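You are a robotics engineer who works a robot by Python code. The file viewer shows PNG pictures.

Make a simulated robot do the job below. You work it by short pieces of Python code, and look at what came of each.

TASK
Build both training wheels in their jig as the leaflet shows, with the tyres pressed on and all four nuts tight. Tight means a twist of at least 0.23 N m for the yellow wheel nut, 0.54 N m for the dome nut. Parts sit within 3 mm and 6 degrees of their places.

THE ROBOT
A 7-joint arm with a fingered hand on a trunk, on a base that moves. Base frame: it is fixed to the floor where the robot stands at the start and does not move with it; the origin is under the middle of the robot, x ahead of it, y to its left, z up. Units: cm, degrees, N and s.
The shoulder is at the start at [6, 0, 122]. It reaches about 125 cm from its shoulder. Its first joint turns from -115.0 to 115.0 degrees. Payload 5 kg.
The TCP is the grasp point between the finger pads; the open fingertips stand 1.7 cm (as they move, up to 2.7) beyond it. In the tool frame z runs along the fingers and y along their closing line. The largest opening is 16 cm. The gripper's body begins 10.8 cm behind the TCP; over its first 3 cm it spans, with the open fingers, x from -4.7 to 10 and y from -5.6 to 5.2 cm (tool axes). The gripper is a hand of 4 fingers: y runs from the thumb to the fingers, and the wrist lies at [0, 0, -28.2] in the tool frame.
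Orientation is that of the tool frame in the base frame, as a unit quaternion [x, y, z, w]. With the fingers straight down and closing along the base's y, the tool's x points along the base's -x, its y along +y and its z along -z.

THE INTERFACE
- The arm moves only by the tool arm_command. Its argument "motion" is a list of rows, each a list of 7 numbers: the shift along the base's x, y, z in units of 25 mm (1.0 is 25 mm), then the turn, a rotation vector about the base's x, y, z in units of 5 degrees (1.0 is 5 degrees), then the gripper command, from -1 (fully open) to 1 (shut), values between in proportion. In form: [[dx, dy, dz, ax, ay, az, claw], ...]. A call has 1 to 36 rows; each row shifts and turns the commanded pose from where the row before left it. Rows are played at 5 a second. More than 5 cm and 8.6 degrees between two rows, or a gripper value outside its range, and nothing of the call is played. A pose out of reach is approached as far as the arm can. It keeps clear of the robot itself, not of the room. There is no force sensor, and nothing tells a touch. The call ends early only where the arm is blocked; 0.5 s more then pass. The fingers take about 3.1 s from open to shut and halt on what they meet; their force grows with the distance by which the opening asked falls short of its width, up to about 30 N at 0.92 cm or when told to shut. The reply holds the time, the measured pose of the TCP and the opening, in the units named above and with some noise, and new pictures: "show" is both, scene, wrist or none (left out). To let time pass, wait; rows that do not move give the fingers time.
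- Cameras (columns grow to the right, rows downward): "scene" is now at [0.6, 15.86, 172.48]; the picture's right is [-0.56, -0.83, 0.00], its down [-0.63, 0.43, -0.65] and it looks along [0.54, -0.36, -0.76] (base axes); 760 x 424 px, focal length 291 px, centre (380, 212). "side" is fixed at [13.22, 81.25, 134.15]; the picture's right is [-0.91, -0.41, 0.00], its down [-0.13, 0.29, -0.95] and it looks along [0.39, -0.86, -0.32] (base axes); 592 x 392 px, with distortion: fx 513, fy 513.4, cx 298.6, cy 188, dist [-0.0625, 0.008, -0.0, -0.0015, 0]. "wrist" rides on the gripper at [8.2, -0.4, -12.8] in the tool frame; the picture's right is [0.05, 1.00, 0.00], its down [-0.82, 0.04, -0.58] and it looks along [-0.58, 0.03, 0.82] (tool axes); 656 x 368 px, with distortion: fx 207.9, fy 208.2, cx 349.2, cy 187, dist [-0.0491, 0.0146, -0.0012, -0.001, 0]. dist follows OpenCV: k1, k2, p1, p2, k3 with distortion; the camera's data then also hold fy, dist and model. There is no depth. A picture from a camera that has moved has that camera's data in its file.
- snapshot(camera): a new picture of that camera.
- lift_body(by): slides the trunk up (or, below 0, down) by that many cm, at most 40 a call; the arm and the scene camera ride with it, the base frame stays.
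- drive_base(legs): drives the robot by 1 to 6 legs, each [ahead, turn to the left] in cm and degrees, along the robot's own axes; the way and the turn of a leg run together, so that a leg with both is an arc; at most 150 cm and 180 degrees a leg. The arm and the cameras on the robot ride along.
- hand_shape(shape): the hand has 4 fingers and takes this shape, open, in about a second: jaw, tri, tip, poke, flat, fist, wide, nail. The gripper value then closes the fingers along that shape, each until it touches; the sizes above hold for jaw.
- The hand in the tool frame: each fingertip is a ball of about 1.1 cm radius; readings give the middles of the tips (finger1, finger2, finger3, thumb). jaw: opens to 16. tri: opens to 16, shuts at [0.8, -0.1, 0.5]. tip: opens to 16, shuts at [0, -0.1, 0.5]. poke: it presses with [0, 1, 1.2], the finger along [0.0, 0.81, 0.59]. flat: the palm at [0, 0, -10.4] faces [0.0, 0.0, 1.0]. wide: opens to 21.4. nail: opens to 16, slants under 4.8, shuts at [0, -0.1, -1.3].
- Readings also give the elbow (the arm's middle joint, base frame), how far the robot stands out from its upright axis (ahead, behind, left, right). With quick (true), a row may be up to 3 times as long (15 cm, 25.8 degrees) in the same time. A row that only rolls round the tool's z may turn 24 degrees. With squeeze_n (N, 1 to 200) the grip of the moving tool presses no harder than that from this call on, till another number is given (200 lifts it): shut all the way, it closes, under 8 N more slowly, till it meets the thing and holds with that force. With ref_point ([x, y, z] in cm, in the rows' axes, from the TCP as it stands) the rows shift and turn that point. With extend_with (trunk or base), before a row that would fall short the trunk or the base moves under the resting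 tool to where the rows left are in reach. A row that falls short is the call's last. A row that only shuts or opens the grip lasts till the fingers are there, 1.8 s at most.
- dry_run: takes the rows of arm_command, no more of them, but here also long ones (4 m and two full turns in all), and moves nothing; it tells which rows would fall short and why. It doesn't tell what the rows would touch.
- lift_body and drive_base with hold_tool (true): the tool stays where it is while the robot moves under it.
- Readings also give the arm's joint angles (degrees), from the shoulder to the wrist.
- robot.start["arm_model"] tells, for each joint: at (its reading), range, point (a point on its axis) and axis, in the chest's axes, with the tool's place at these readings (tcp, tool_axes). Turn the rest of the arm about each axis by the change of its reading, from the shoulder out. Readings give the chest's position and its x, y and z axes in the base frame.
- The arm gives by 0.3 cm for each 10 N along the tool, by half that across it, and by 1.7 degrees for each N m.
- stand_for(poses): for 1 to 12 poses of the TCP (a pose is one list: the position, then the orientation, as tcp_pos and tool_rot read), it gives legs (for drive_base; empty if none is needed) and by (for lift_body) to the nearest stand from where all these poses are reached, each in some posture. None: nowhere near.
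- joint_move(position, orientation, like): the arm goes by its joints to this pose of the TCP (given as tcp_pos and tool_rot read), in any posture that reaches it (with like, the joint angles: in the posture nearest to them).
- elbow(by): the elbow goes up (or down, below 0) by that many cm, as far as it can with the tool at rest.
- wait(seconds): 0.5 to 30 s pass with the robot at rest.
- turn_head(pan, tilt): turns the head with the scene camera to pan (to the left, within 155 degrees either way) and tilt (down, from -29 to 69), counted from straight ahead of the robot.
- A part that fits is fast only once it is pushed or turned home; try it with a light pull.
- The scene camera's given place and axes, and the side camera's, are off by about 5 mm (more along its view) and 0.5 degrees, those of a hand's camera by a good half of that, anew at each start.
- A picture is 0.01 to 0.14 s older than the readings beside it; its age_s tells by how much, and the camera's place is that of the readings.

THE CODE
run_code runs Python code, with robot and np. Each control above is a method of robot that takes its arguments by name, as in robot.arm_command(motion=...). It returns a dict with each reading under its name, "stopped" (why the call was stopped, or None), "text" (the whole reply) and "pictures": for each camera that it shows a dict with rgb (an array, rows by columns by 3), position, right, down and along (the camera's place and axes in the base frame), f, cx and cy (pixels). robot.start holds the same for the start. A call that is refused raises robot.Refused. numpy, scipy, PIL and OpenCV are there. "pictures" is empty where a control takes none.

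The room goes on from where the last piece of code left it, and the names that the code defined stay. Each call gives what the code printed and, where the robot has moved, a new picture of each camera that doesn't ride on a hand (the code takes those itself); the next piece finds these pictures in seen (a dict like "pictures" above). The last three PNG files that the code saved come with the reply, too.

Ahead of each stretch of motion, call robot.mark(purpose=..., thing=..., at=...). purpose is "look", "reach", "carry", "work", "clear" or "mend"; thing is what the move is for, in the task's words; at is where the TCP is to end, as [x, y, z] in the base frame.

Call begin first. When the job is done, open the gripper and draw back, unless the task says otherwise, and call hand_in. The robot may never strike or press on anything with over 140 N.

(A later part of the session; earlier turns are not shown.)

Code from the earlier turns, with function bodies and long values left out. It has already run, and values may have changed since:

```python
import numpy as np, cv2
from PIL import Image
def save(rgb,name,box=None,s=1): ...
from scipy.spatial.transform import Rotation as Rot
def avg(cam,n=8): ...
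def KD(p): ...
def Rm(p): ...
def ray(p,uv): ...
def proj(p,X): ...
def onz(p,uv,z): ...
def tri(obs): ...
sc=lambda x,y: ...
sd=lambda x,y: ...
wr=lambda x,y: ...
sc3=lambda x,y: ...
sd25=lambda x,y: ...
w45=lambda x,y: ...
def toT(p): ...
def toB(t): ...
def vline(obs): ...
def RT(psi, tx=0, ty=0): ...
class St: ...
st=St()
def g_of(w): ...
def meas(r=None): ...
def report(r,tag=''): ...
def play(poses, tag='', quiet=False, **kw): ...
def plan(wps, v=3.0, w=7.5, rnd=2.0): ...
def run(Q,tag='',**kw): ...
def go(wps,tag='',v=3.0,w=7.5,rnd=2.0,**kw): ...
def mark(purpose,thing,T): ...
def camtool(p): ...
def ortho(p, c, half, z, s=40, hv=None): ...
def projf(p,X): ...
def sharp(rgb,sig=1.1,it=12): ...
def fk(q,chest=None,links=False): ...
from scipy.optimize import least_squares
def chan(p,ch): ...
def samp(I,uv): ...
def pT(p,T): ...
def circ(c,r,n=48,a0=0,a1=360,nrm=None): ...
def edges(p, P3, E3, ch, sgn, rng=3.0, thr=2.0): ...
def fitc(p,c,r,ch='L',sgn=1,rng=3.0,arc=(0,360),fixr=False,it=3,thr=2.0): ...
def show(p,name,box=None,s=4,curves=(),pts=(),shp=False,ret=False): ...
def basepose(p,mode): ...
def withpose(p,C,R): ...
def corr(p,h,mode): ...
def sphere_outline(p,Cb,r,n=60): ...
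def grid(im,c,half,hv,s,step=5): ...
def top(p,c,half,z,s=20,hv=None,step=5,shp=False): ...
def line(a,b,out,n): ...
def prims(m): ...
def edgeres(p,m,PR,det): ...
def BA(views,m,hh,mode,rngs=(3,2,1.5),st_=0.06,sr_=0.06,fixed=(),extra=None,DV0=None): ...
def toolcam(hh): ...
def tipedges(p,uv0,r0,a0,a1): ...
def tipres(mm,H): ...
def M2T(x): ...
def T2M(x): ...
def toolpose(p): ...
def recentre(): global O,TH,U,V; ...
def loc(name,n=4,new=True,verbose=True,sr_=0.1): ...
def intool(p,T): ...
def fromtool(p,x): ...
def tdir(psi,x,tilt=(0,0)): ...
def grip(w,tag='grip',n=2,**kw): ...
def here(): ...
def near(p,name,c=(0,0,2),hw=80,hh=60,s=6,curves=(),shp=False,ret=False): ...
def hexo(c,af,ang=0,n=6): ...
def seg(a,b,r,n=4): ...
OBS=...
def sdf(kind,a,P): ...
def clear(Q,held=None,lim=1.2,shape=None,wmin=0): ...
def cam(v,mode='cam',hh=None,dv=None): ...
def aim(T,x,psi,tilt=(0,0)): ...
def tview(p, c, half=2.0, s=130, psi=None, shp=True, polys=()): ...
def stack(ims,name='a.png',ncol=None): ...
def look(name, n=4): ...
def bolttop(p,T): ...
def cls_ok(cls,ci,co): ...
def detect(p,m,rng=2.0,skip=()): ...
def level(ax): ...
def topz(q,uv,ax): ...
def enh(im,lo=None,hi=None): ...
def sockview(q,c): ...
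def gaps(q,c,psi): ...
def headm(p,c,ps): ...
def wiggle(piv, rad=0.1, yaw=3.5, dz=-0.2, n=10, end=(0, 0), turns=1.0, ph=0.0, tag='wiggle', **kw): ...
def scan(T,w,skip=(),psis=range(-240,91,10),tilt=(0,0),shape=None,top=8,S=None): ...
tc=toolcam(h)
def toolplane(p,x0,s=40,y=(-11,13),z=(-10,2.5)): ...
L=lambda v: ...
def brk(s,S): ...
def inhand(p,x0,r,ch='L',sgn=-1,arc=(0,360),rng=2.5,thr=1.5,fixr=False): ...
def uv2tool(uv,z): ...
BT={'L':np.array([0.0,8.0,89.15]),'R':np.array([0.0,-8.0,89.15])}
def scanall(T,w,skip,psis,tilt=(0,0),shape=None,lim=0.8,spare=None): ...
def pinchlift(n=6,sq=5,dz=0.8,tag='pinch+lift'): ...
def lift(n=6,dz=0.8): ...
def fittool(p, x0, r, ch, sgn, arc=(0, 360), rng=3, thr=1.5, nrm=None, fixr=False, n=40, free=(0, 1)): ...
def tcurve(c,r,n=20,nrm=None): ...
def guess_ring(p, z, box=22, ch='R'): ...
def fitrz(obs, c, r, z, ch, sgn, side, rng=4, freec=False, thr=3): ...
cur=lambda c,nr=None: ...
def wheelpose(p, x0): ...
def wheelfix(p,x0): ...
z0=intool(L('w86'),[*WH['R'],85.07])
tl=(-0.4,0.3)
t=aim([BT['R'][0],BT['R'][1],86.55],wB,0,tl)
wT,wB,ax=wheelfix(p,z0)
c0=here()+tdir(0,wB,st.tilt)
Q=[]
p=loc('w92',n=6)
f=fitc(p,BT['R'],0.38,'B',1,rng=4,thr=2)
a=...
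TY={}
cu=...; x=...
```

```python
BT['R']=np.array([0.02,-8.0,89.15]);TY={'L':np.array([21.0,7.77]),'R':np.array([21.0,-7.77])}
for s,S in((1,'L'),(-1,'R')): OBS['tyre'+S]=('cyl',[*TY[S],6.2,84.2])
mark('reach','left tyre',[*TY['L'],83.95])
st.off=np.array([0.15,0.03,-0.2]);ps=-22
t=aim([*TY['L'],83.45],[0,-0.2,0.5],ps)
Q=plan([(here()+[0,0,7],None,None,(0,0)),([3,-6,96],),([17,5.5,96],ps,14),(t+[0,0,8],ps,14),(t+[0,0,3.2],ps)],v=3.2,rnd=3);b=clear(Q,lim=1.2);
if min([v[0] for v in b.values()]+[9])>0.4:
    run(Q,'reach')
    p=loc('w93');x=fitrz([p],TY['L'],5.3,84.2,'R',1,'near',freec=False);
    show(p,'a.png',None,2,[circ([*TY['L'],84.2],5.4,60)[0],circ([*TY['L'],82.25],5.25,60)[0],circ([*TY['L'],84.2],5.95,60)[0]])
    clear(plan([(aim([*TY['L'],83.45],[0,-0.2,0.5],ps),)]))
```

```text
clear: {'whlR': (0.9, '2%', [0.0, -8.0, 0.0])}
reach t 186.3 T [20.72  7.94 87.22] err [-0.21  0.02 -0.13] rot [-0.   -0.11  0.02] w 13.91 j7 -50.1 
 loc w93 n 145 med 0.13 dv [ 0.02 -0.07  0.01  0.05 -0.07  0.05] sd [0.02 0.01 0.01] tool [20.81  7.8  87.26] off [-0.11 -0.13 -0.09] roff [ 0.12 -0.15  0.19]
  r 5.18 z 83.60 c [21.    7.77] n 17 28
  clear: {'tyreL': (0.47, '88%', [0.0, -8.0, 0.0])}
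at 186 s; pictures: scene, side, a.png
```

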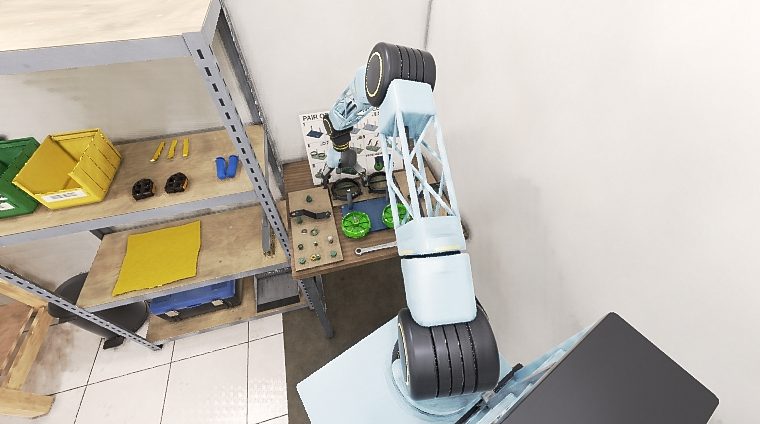

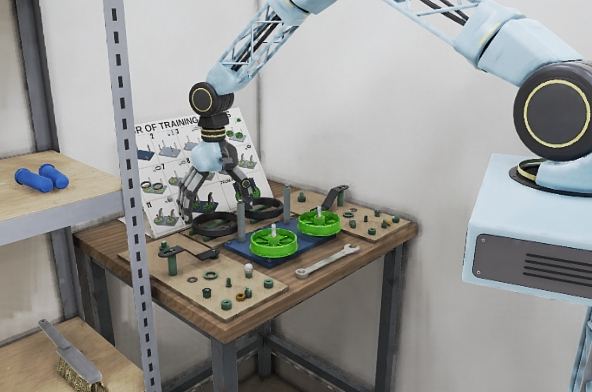

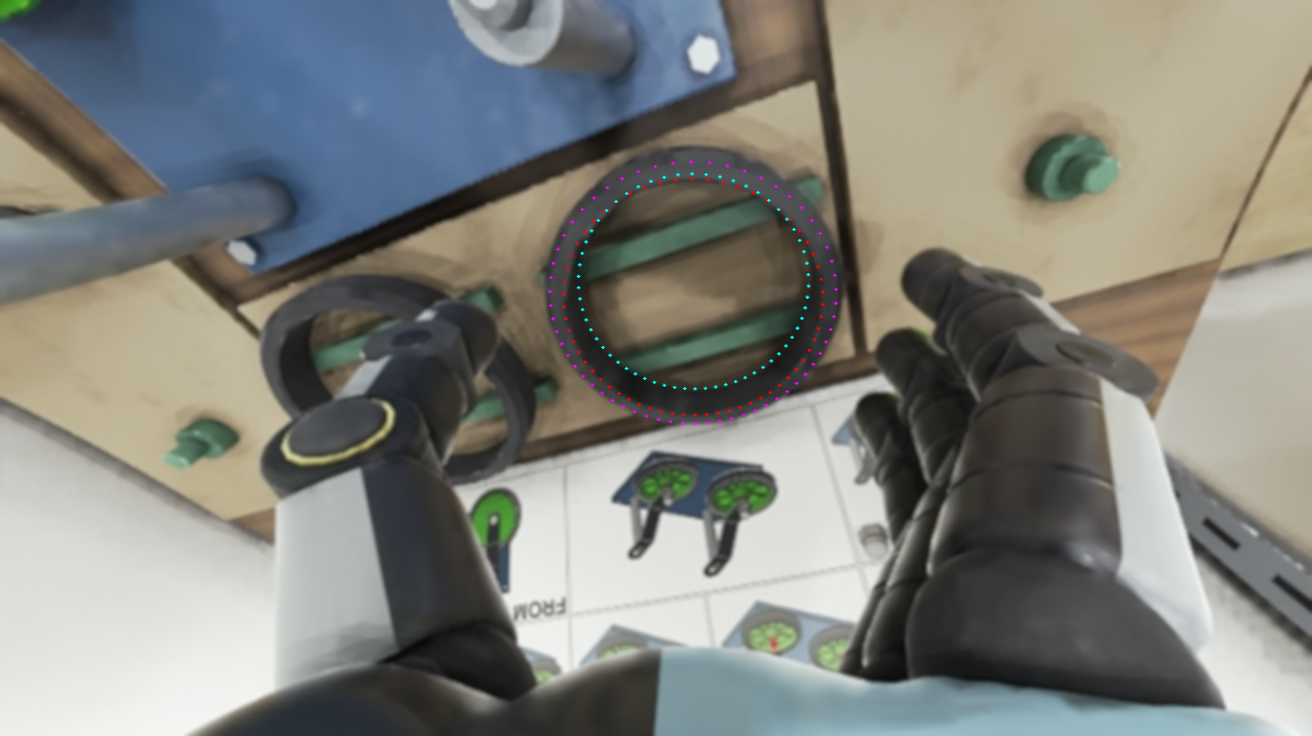

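```python
q=L('w93');im=show(q,'',(290,205,410,300),7,shp=True,ret=True)[::-1,::-1];q=L('w85');im2=show(q,'',(355,205,455,300),7,shp=True,ret=True)[::-1,::-1];stack([im,im2],'b.png')
t=aim([*TY['L'],83.45],[0,-0.2,0.5],-22)
go([(t+[0,0,1.8],),(t,)],'down',v=1.0,rnd=0.5)
p=loc('w94');tT=intool(p,[*TY['L'],84.2]);print(tT)
def ringpose(p,x0,parts,zprior=0.05,rng0=4):
    x=np.r_[x0,0,0]
    def pts(y,r,dz,arc):
        R=Rot.from_rotvec([y[3],y[4],0],degrees=True);P,E=circ([0,0,dz],r,30,*arc);return R.apply(P)+y[:3],R.apply(E)
    for it in range(3):
        D=[]
        for r,dz,ch,sg,arc in parts:
            P,E=pts(x,r,dz,arc);a=projf(tc,P);b=projf(tc,P+.01*E);t=np.gradient(a,axis=0);t/=np.linalg.norm(t,axis=1,keepdims=True);nn=np.stack([-t[:,1],t[:,0]],-1);nn*=np.sign(((b-a)*nn).sum(1))[:,None]
            rr=rng0 if it==0 else 2;s=np.arange(-rr,rr+.01,.1);pr=samp(chan(p,ch),a[:,None]+s[None,:,None]*nn[:,None]);d=-sg*np.gradient(pr,s,axis=1);k=d.argmax(1);D.append((a+s[k][:,None]*nn,nn,(k>0)&(k<len(s)-1)&(d.max(1)>3)&(a[:,1]>3)))
        f=lambda y:np.concatenate([((projf(tc,pts(y,r,dz,arc)[0])-m)*nn).sum(1)[ok] for (r,dz,ch,sg,arc),(m,nn,ok) in zip(parts,D)]+[[(y[2]-x0[2])/zprior]])
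        s_=least_squares(f,x,loss='cauchy',f_scale=.4);x=s_.x
    print('  ring',x,'n',(abs(s_.fun)<.6).sum(),len(s_.fun));return x,[projf(tc,pts(x,r,dz,arc)[0]) for r,dz,ch,sg,arc in parts]
TP=[(5.92,0,'L',-1,(110,250)),(5.25,1.95,'L',1,(105,255)),(6.2,1.85,'L',-1,(-55,55)),(5.42,0,'RB',1,(-55,55))]
x0,cu=ringpose(p,tT,TP)
r=grip(0,n=4,squeeze_n=30);print(r['fingertips'])
mark('carry','left tyre',[0,8,85.2])
lift(5,0.9)
p=loc('w95',n=6);x1,cu=ringpose(p,x0[:3],TP);print(st.last['fingertips'])
show(p,'a.png',(210,20,490,260),3.5,cu,shp=True)
```

```text
down t 187.9 T [21.29  8.11 83.95] err [ 0.11  0.02 -0.09] rot [-0.   -0.11  0.17] w 13.91 j7 -50.1 
 loc w94 n 101 med 0.17 dv [0.09 0.02 0.07 0.03 0.03 0.03] sd [0.02 0.02 0.02] tool [21.37  7.91 83.87] off [ 0.18 -0.18 -0.17] roff [ 0.14 -0.11  0.26]
[ 0.29 -0.26 -0.34]
  ring [ 0.31 -0.2  -0.68  0.28  2.86] n 69 90
grip t 189.8 T [21.31  8.11 83.97] err [ 0.13  0.03 -0.07] rot [-0.   -0.11  0.17] w 11.38 j7 -50.0 
  tips [-0.05, 7.01, 0.71] [-0.01, -7.48, 0.36]
[[3.05, 6.32, 0.57], [-0.05, 7.01, 0.71], [-2.94, 6.26, 0.57], [-0.01, -7.48, 0.36]]
lift t 191.3 T [21.26  7.92 88.43] err [ 0.07 -0.17 -0.11] rot [ 0.11 -0.12  0.17] w 10.97 j7 -50.7 
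 loc w95 n 139 med 0.11 dv [ 0.14  0.03 -0.04 -0.    0.02  0.09] sd [0.02 0.01 0.01] tool [21.42  7.87 88.39] off [ 0.23 -0.21 -0.15] roff [ 0.15 -0.27  0.24]
  ring [ 0.29 -0.22 -0.63 -0.29  2.34] n 70 95
[[2.97, 6.33, 0.58], [0.02, 6.93, 0.59], [-2.94, 6.13, 0.61], [-0.01, -7.38, 0.43]]
at 191 s; pictures: scene, side, b.png, a.png
```

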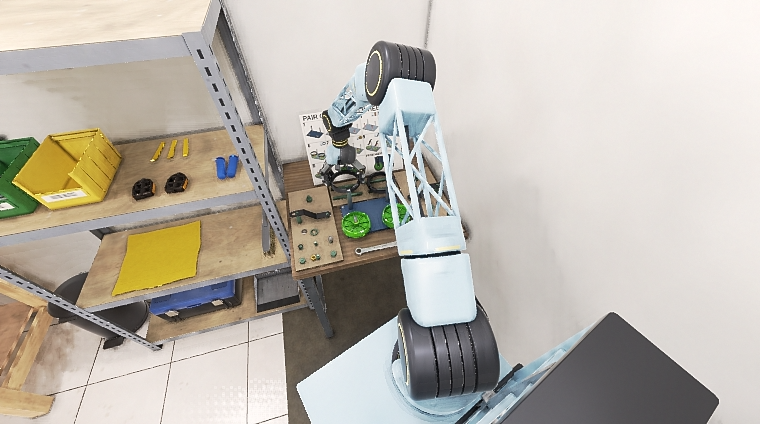

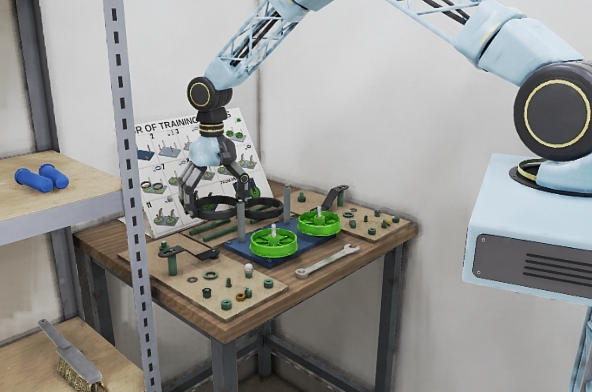

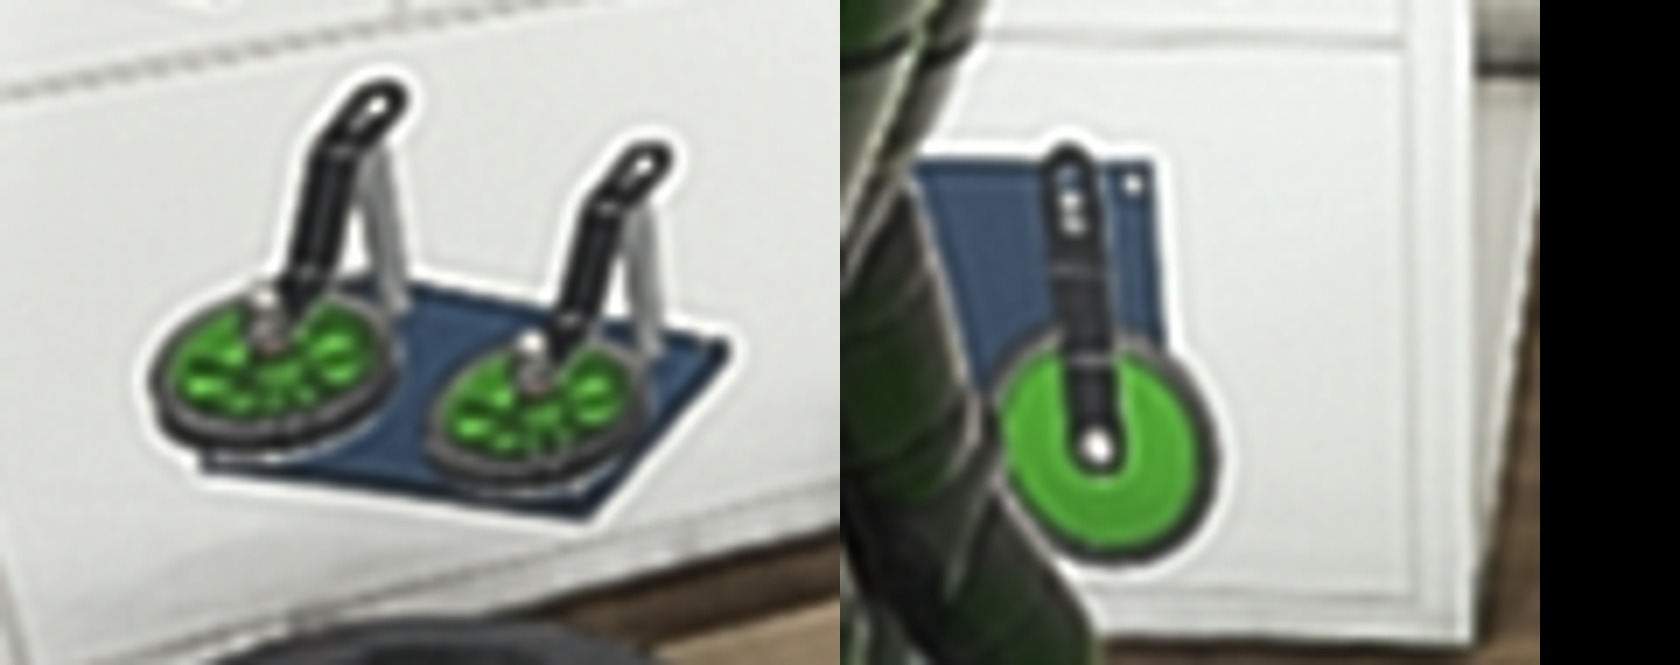

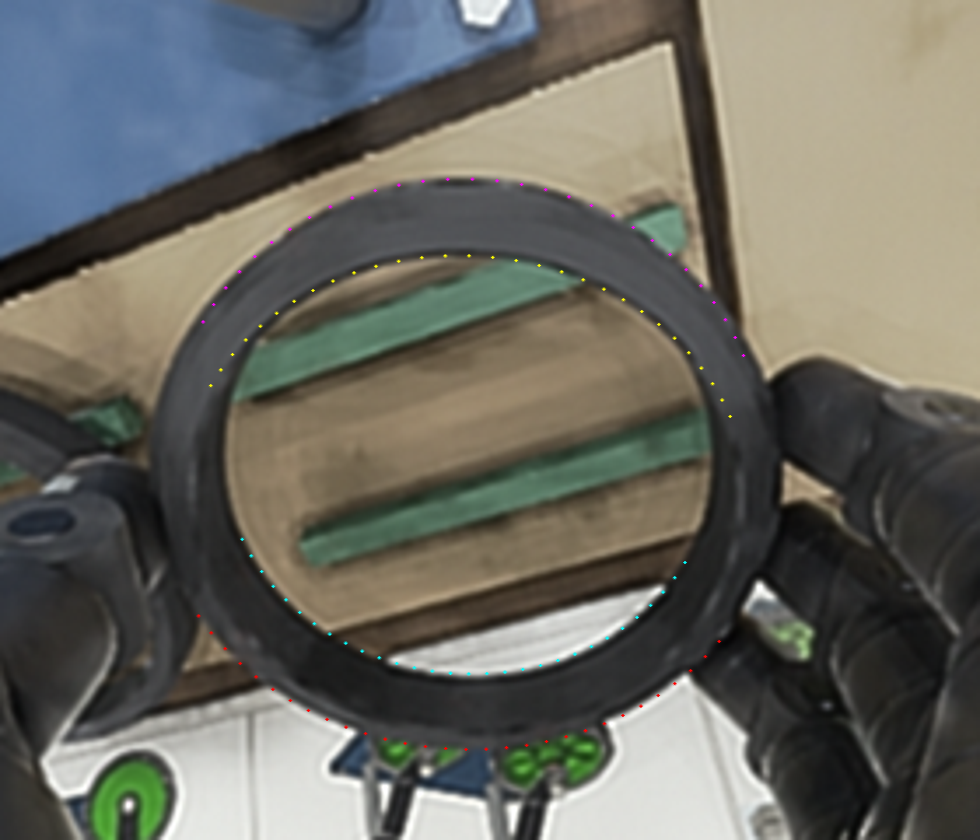

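```python
def tyreparts(sh): return [(sh[0],-sh[1],'L',-1,(105,255)),(sh[2],sh[3],'L',1,(95,265)),(sh[0],sh[1],'L',-1,(-62,62)),(sh[2],-sh[3],'L',1,(-62,62))]
def tyreshape(views):
    x=np.array([21.0,7.77,83.22,6.05,0.9,5.3,0.95])
    for it in range(3):
        D=[]
        for q in views:
            C=toT(q['position']);a0=np.degrees(np.arctan2(C[1]-x[1],C[0]-x[0]))
            for j,(r,dz,ch,sg,arc) in enumerate(tyreparts(x[3:])):
                P,E=circ([x[0],x[1],x[2]-dz],r,30,arc[0]+a0,arc[1]+a0);m,n,ok,_=edges(q,P,E,ch,sg,4 if it==0 else 2,4);D.append((q,j,a0,m,n,ok))
        def f(y):
            out=[]
            for q,j,a0,m,n,ok in D:
                r,dz,ch,sg,arc=tyreparts(y[3:])[j];out.append(((pT(q,circ([y[0],y[1],y[2]-dz],r,30,arc[0]+a0,arc[1]+a0)[0])-m)*n).sum(1)[ok])
            return np.concatenate(out)
        s=least_squares(f,x,loss='cauchy',f_scale=.3);x=s.x
    print(x,(abs(s.fun)<.5).sum(),len(s.fun));return x
xs=tyreshape([L(v) for v in('w93','w94','w75','w13')]);TP=tyreparts(xs[3:])
c94=intool(L('w94'),xs[:3]);print(c94)
x0,cu=ringpose(L('w94'),c94,TP);x1,cu=ringpose(p,c94,TP)
```

```text
[21.06  7.78 83.09  6.3   0.76  5.31  0.93] 267 327
[ 0.24 -0.24  0.78]
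  ring [ 0.24 -0.24  0.77  0.01  0.06] n 76 85
  ring [ 0.24 -0.2   0.78 -0.13 -0.62] n 78 92
at 191 s; pictures: none, as the robot has not moved
```

```python
tC=x1[:3];ax=Rot.from_rotvec([x1[3],x1[4],0],degrees=True).apply([0,0,1]);tl=level(ax);print(tl)
OBS['tyreL']=('box',[17,25,1.5,14,70,82.1])
ht=np.array([np.r_[q,1.05] for q in circ(tC,5.6,36)[0]])
st.off=np.array([0.1,-0.08,-0.14]);ps=-22
WC={'L':np.array([0.02,7.97]),'R':np.array([-0.02,-8.03])}
t=aim([*WC['L'],87.45],tC,ps,tl)
Q=plan([([21,8,95.6],ps,None,tl),([0.5,8.2,95.8],),(t+[0,0,2],),(t,)],v=3,rnd=2);b=clear(Q,ht,wmin=12.4)
if min([v[0] for v in b.values()]+[9])>0.3:
    run(Q,'carry');p=loc('w96',n=6);x1,cu=ringpose(p,tC,TP);print('tyre',fromtool(p,x1[:3]))
    x,_,ax_=wheelfix(p,intool(p,[*WC['L'],86.2])+[0.08,0,-0.18]);print('hub',fromtool(p,x),ax_)
    show(p,'a.png',(210,20,490,260),3.5,cu+[circ([*WC['L'],85.84],5.21,60)[0],circ([*WC['L'],86.2],.75,20)[0]],shp=True)
```

```text
(np.float64(0.12998916624817128), np.float64(0.6221310233742786))
  clear: {'whlL': (0.64, '97%', 'held')}
carry t 194.5 T [ 0.15  8.2  88.28] err [-0.08  0.06 -0.09] rot [0.25 0.05 0.28] w 11.0 j7 -42.9 
 loc w96 n 172 med 0.10 dv [ 0.03 -0.   -0.12 -0.02  0.   -0.03] sd [0.02 0.02 0.01] tool [ 0.28  8.22 88.24] off [ 0.06  0.07 -0.13] roff [0.29 0.   0.23]
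  ring [ 0.23 -0.19  0.81  0.03 -0.5 ] n 75 85
tyre [-0.01  8.13 87.44]
  wheel [ 0.02 -0.35  2.3   0.47 -0.54] n 69 111
hub [ 0.18  7.88 85.77] [-0.03 -0.01  1.  ]
at 194 s; pictures: scene, side, a.png
```

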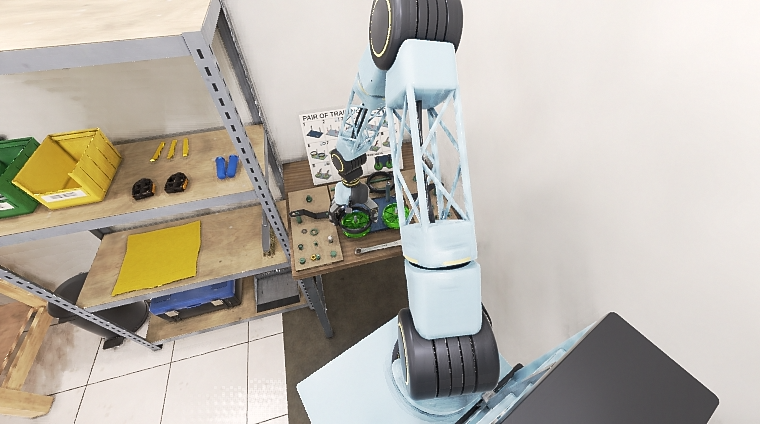

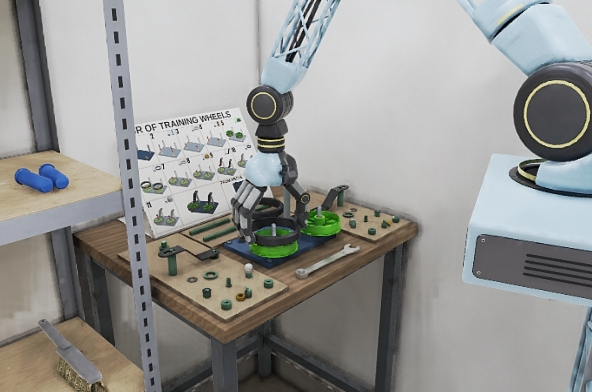

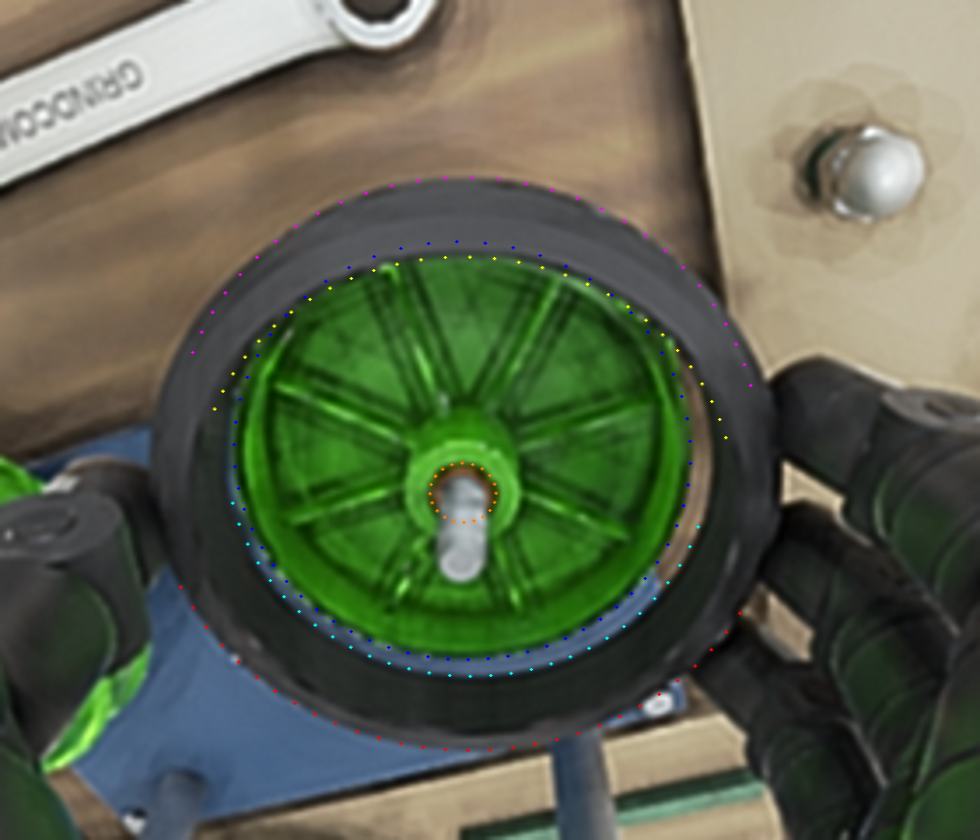

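```python
go([(here()+[0.0,-0.11,-0.2],),(here()+[0.0,-0.11,-1.2],)],'lower',v=0.3,rnd=0.05)
p=loc('w97',n=6);x1,cu=ringpose(p,tC,TP);print('tyre',fromtool(p,x1[:3]),st.last['fingertips'])
show(p,'a.png',(210,20,490,260),3,cu+[circ([*WC['L'],85.84],5.12,60)[0],circ(BT['L'],.38,16)[0]],shp=True)
```

```text
lower t 196.0 T [ 0.22  8.18 87.1 ] err [-0.    0.14 -0.07] rot [0.25 0.05 0.28] w 11.0 j7 -42.7 
 loc w97 n 177 med 0.10 dv [-0.04  0.05 -0.12 -0.04 -0.01 -0.01] sd [0.02 0.02 0.01] tool [ 0.34  8.1  87.11] off [ 0.12  0.06 -0.07] roff [0.28 0.01 0.27]
  ring [ 0.23 -0.2   0.83  0.29 -0.64] n 54 72
tyre [ 0.05  8.   86.28] [[2.97, 6.33, 0.58], [0.02, 6.93, 0.59], [-2.94, 6.13, 0.61], [-0.01, -7.38, 0.43]]
at 196 s; pictures: scene, side, a.png
```

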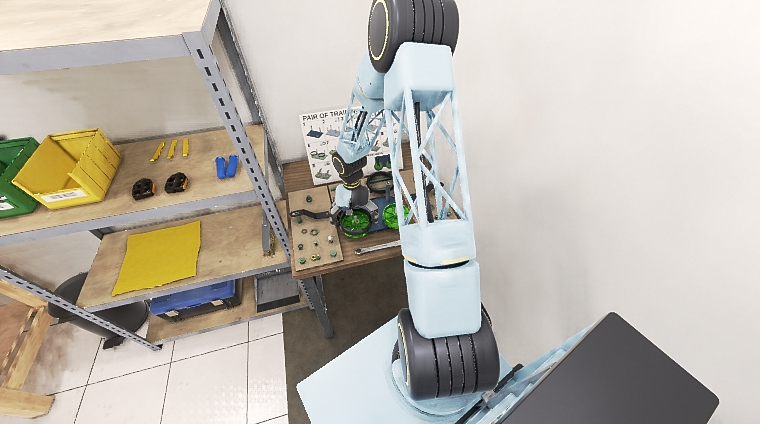

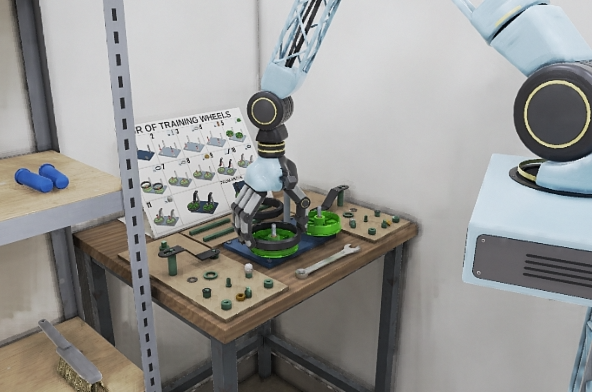

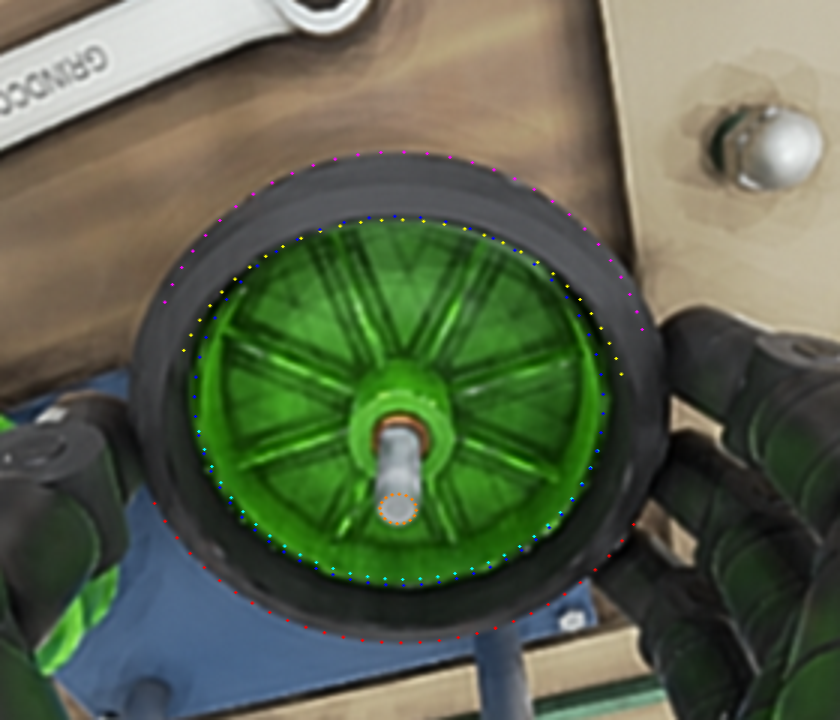

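```python
import inspect
print(OBS)
p=L('w97');show(p,'a.png',s=2)
Image.fromarray(np.clip(seen['scene']['rgb'],0,255).astype(np.uint8)).resize((1520,848)).save('b.png')
```

```text
{'wall': ('box', [-80, 60, -80, -35.8, 0, 250]), 'shelf': ('box', [6.5, 50, 36, 120, 0, 200]), 'boardR': ('box', [-12, 27.6, -32.6, -15.5, 70, 81]), 'boardL': ('box', [-12, 27.6, 15.5, 32.6, 70, 81]), 'jig': ('box', [-2.5, 13.5, -12, 12, 70, 81.6]), 'leaf': ('leaf', None), 'postL': ('cyl', [11.1, 8, 0.9, 92.6]), 'sockL': ('cyl', [0, 8, 1.75, 83.1]), 'wheelL': ('cyl', [np.float64(20.53), np.float64(24.03), 1.2, 84.0]), 'tyreL': ('box', [17, 25, 1.5, 14, 70, 82.1]), 'brkHiL': ('box', [8.25, 11.25, 26.3, 32.0, 85.8, 86.8]), 'brkMidL': ('box', [8.25, 11.25, 24.3, 26.3, 83.8, 86.5]), 'brkLoL': ('box', [8.25, 11.25, 16.3, 22.3, 70, 82.7]), 'slvL': ('cyl', [-3, 24.15, 0.5, 82.7]), 'pegIL': ('cyl', [-9, 18.5, 1.1, 82.7]), 'pegOL': ('cyl', [-9, 29.7, 1.1, 82.7]), 'pegYL': ('cyl', [-9, 24.2, 0.9, 83.2]), 'pegDL': ('cyl', [-3.1, 18.5, 1.0, 84.3]), 'pegBL': ('cyl', [-3, 29.8, 1, 82.8]), 'holdL': ('cyl', [3, 24.2, 1.5, 81.5]), 'postR': ('cyl', [11.1, -8, 0.9, 92.6]), 'sockR': ('cyl', [0, -8, 1.75, 83.1]), 'wheelR': ('cyl', [np.float64(20.52), np.float64(-24.01), 1.2, 84.0]), 'tyreR': ('cyl', [np.float64(21.0), np.float64(-7.77), 6.2, 84.2]), 'brkHiR': ('box', [8.25, 11.25, -32.0, -26.3, 85.8, 86.8]), 'brkMidR': ('box', [8.25, 11.25, -26.3, -24.3, 83.8, 86.5]), 'brkLoR': ('box', [8.25, 11.25, -22.3, -16.3, 70, 82.7]), 'slvR': ('cyl', [-3, -24.15, 0.5, 82.7]), 'pegIR': ('cyl', [-9, -18.5, 1.1, 82.7]), 'pegOR': ('cyl', [-9, -29.7, 1.1, 82.7]), 'pegYR': ('cyl', [-9, -24.2, 0.9, 83.2]), 'pegDR': ('cyl', [-3, -18.5, 0.9, 83]), 'pegBR': ('cyl', [-3, -29.8, 1, 82.8]), 'holdR': ('cyl', [3, -24.2, 1.5, 81.5]), 'domeR':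 ('cyl', [-1.74, -19.74, 0.98, 82.95]), 'ynutR': ('cyl', [-9, -25.5, 1, 82.8]), 'ynutL': ('cyl', [-8.3, 25.8, 1, 82]), 'boltR': ('cyl', [0, -8, 0.5, 89.1]), 'boltL': ('cyl', [0, 8, 0.5, 89.1]), 'wL1': ('cyl', [np.float64(4.51), np.float64(27.84), 1.05, 81.2]), 'wR2': ('cyl', [np.float64(4.45), np.float64(-28.58), 1.05, 81.2]), 'spanner': ('box', [-11.8, -7.5, -11, 11.5, 70, 81.2]), 'brkPedL': ('cyl', [9.75, 29, 0.9, 86.8]), 'brkPedR': ('cyl', [9.75, -29, 0.9, 86.8]), 'brkMd2L': ('box', [8.25, 11.25, 22.3, 24.3, 82, 84.4]), 'brkMd2R': ('box', [8.25, 11.25, -24.3, -22.3, 82, 84.4]), 'whlL': ('cyl', [0, 8, 5.3, 85.85]), 'whlR': ('cyl', [0, -8, 5.3, 85.85])}
at 196 s; pictures: a.png, b.png
```

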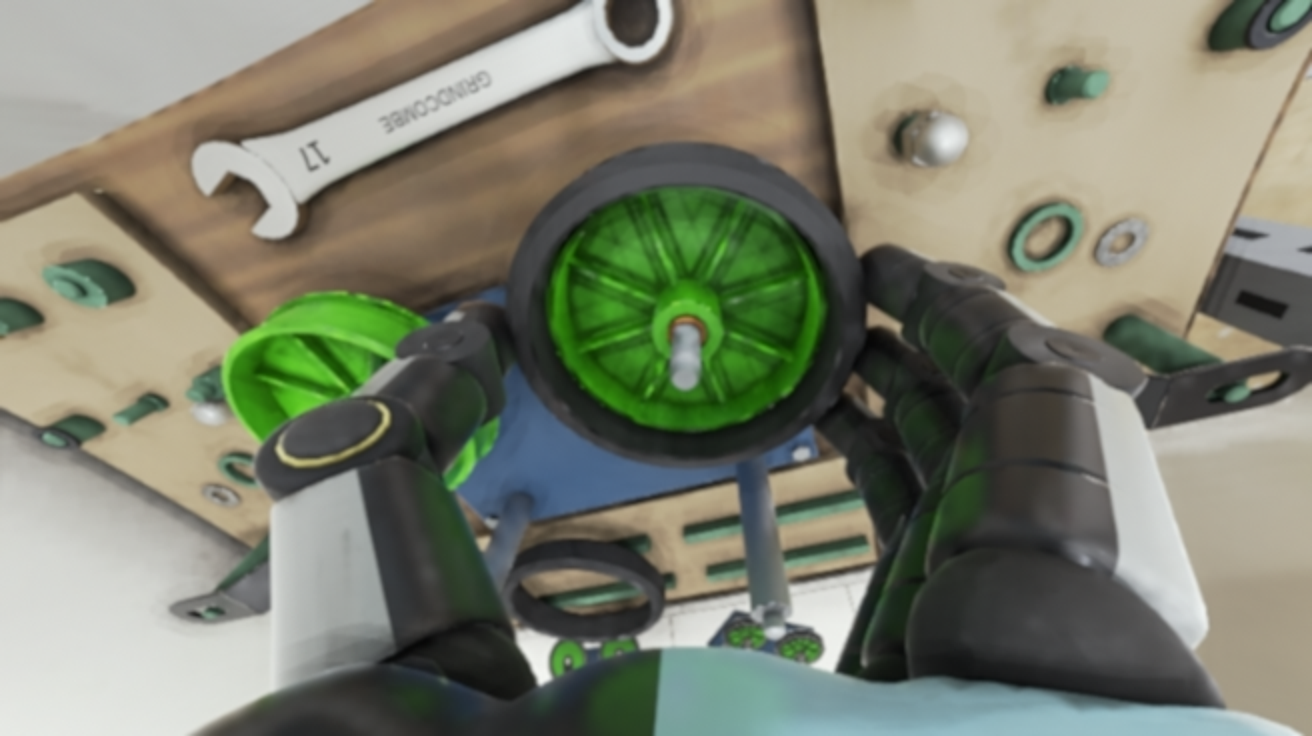

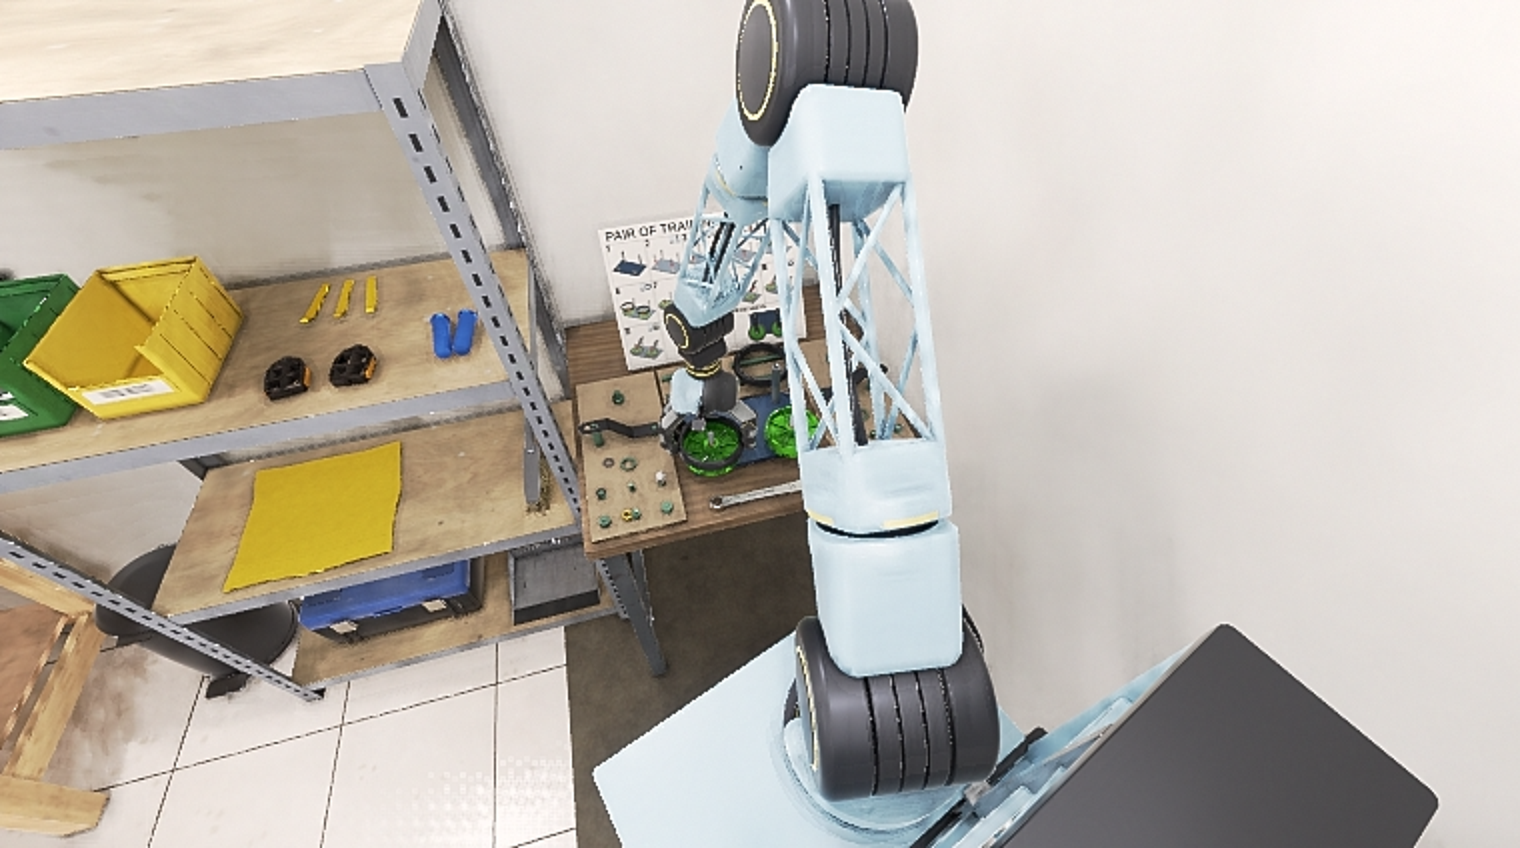

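```python
c=here();print(c)
mark('work','left tyre',c+[0,0,-1.5])
Q=np.array([np.r_[c+[0,0,-d],st.psi,st.tilt,st.g] for d in (0.2,0.45,0.7,0.95,1.2,1.4,1.5)])
run(Q,'press')
p=loc('w98');x,cv=ringpose(p,np.array(tC),TP);print('tyre centre',fromtool(p,x[:3]))
show(p,'a.png',(150,30,520,280),s=4,curves=cv)
```

```text
[ 0.23  8.03 87.17]
press t 197.7 T [ 0.17  8.   85.44] err [-0.05 -0.03 -0.23] rot [0.25 0.05 0.28] w 11.0 j7 -42.3 
 loc w98 n 156 med 0.11 dv [-0.06  0.01 -0.1  -0.07  0.04  0.08] sd [0.02 0.02 0.01] tool [ 0.28  8.02 85.55] off [ 0.06 -0.01 -0.13] roff [ 0.28 -0.    0.29]
  ring [ 0.22 -0.2   0.77  0.19  0.11] n 56 66
tyre centre [-0.01  7.92 84.77]
at 198 s; pictures: scene, side, a.png
```

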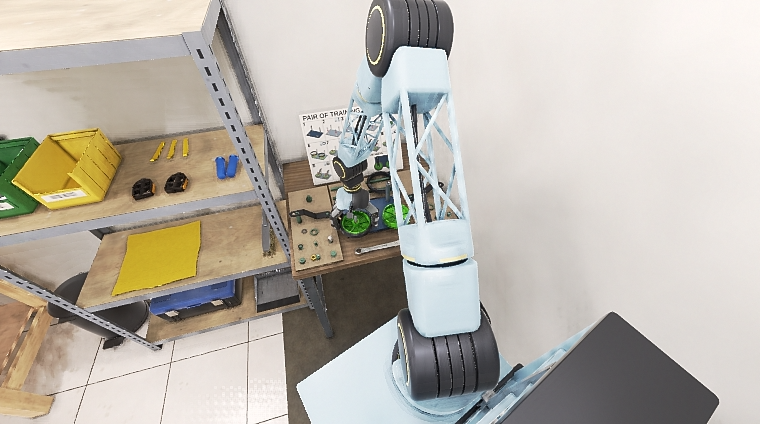

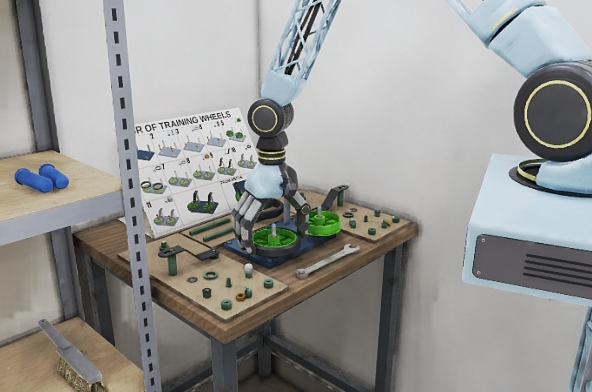

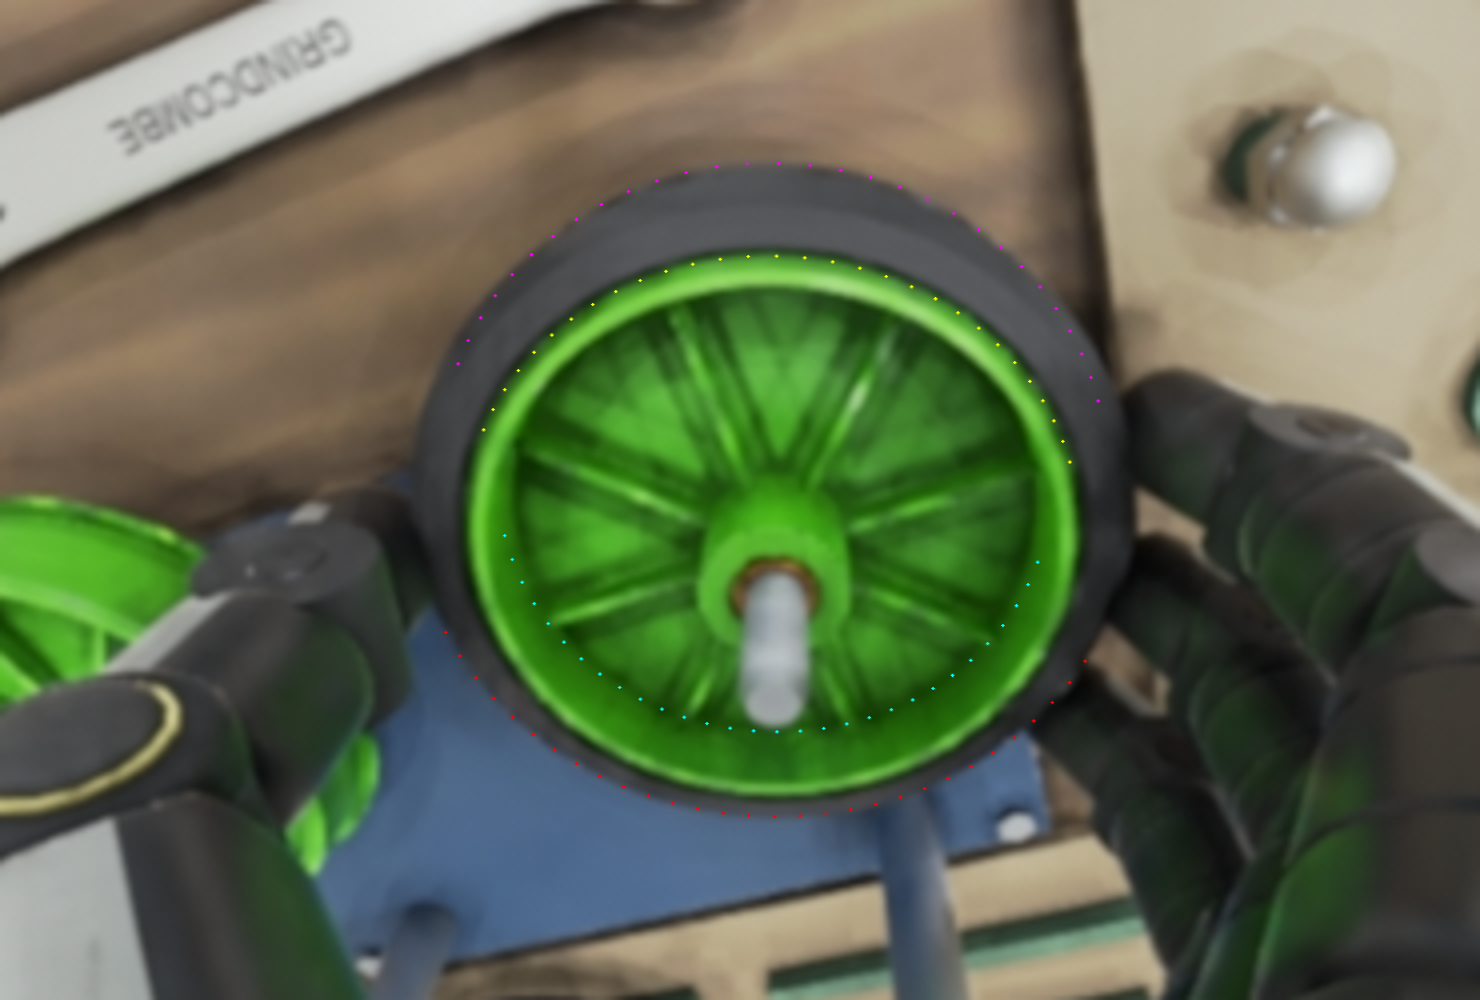

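```python
c=here()
mark('work','left tyre',c+[0,0,-0.6])
Q=np.array([np.r_[c+[0,0,-d],st.psi,st.tilt,st.g] for d in (0.15,0.3,0.45,0.6,0.6)])
run(Q,'press')
p=loc('w99');x,cv=ringpose(p,np.array(tC),[TP[0],TP[2]]);print('tyre centre',fromtool(p,x[:3]))
show(p,'a.png',(150,30,520,280),s=4,curves=cv)
s=avg('side',6);show(s,'b.png',(220,190,360,290),s=8,shp=True)
```

```text
press t 198.8 T [ 0.36  7.97 85.4 ] err [ 0.14 -0.06  0.33] rot [ 0.14 -0.06  0.28] w 10.57 j7 -42.2 
 loc w99 n 152 med 0.12 dv [ 0.06  0.08 -0.05  0.05 -0.01  0.04] sd [0.02 0.02 0.01] tool [ 0.38  8.03 85.44] off [ 0.15 -0.    0.37] roff [ 0.26 -0.08  0.28]
  ring [ 0.23 -0.24  0.79  0.09 -0.66] n 42 47
tyre centre [ 0.06  7.9  84.65]
at 199 s; pictures: scene, side, a.png, b.png
```

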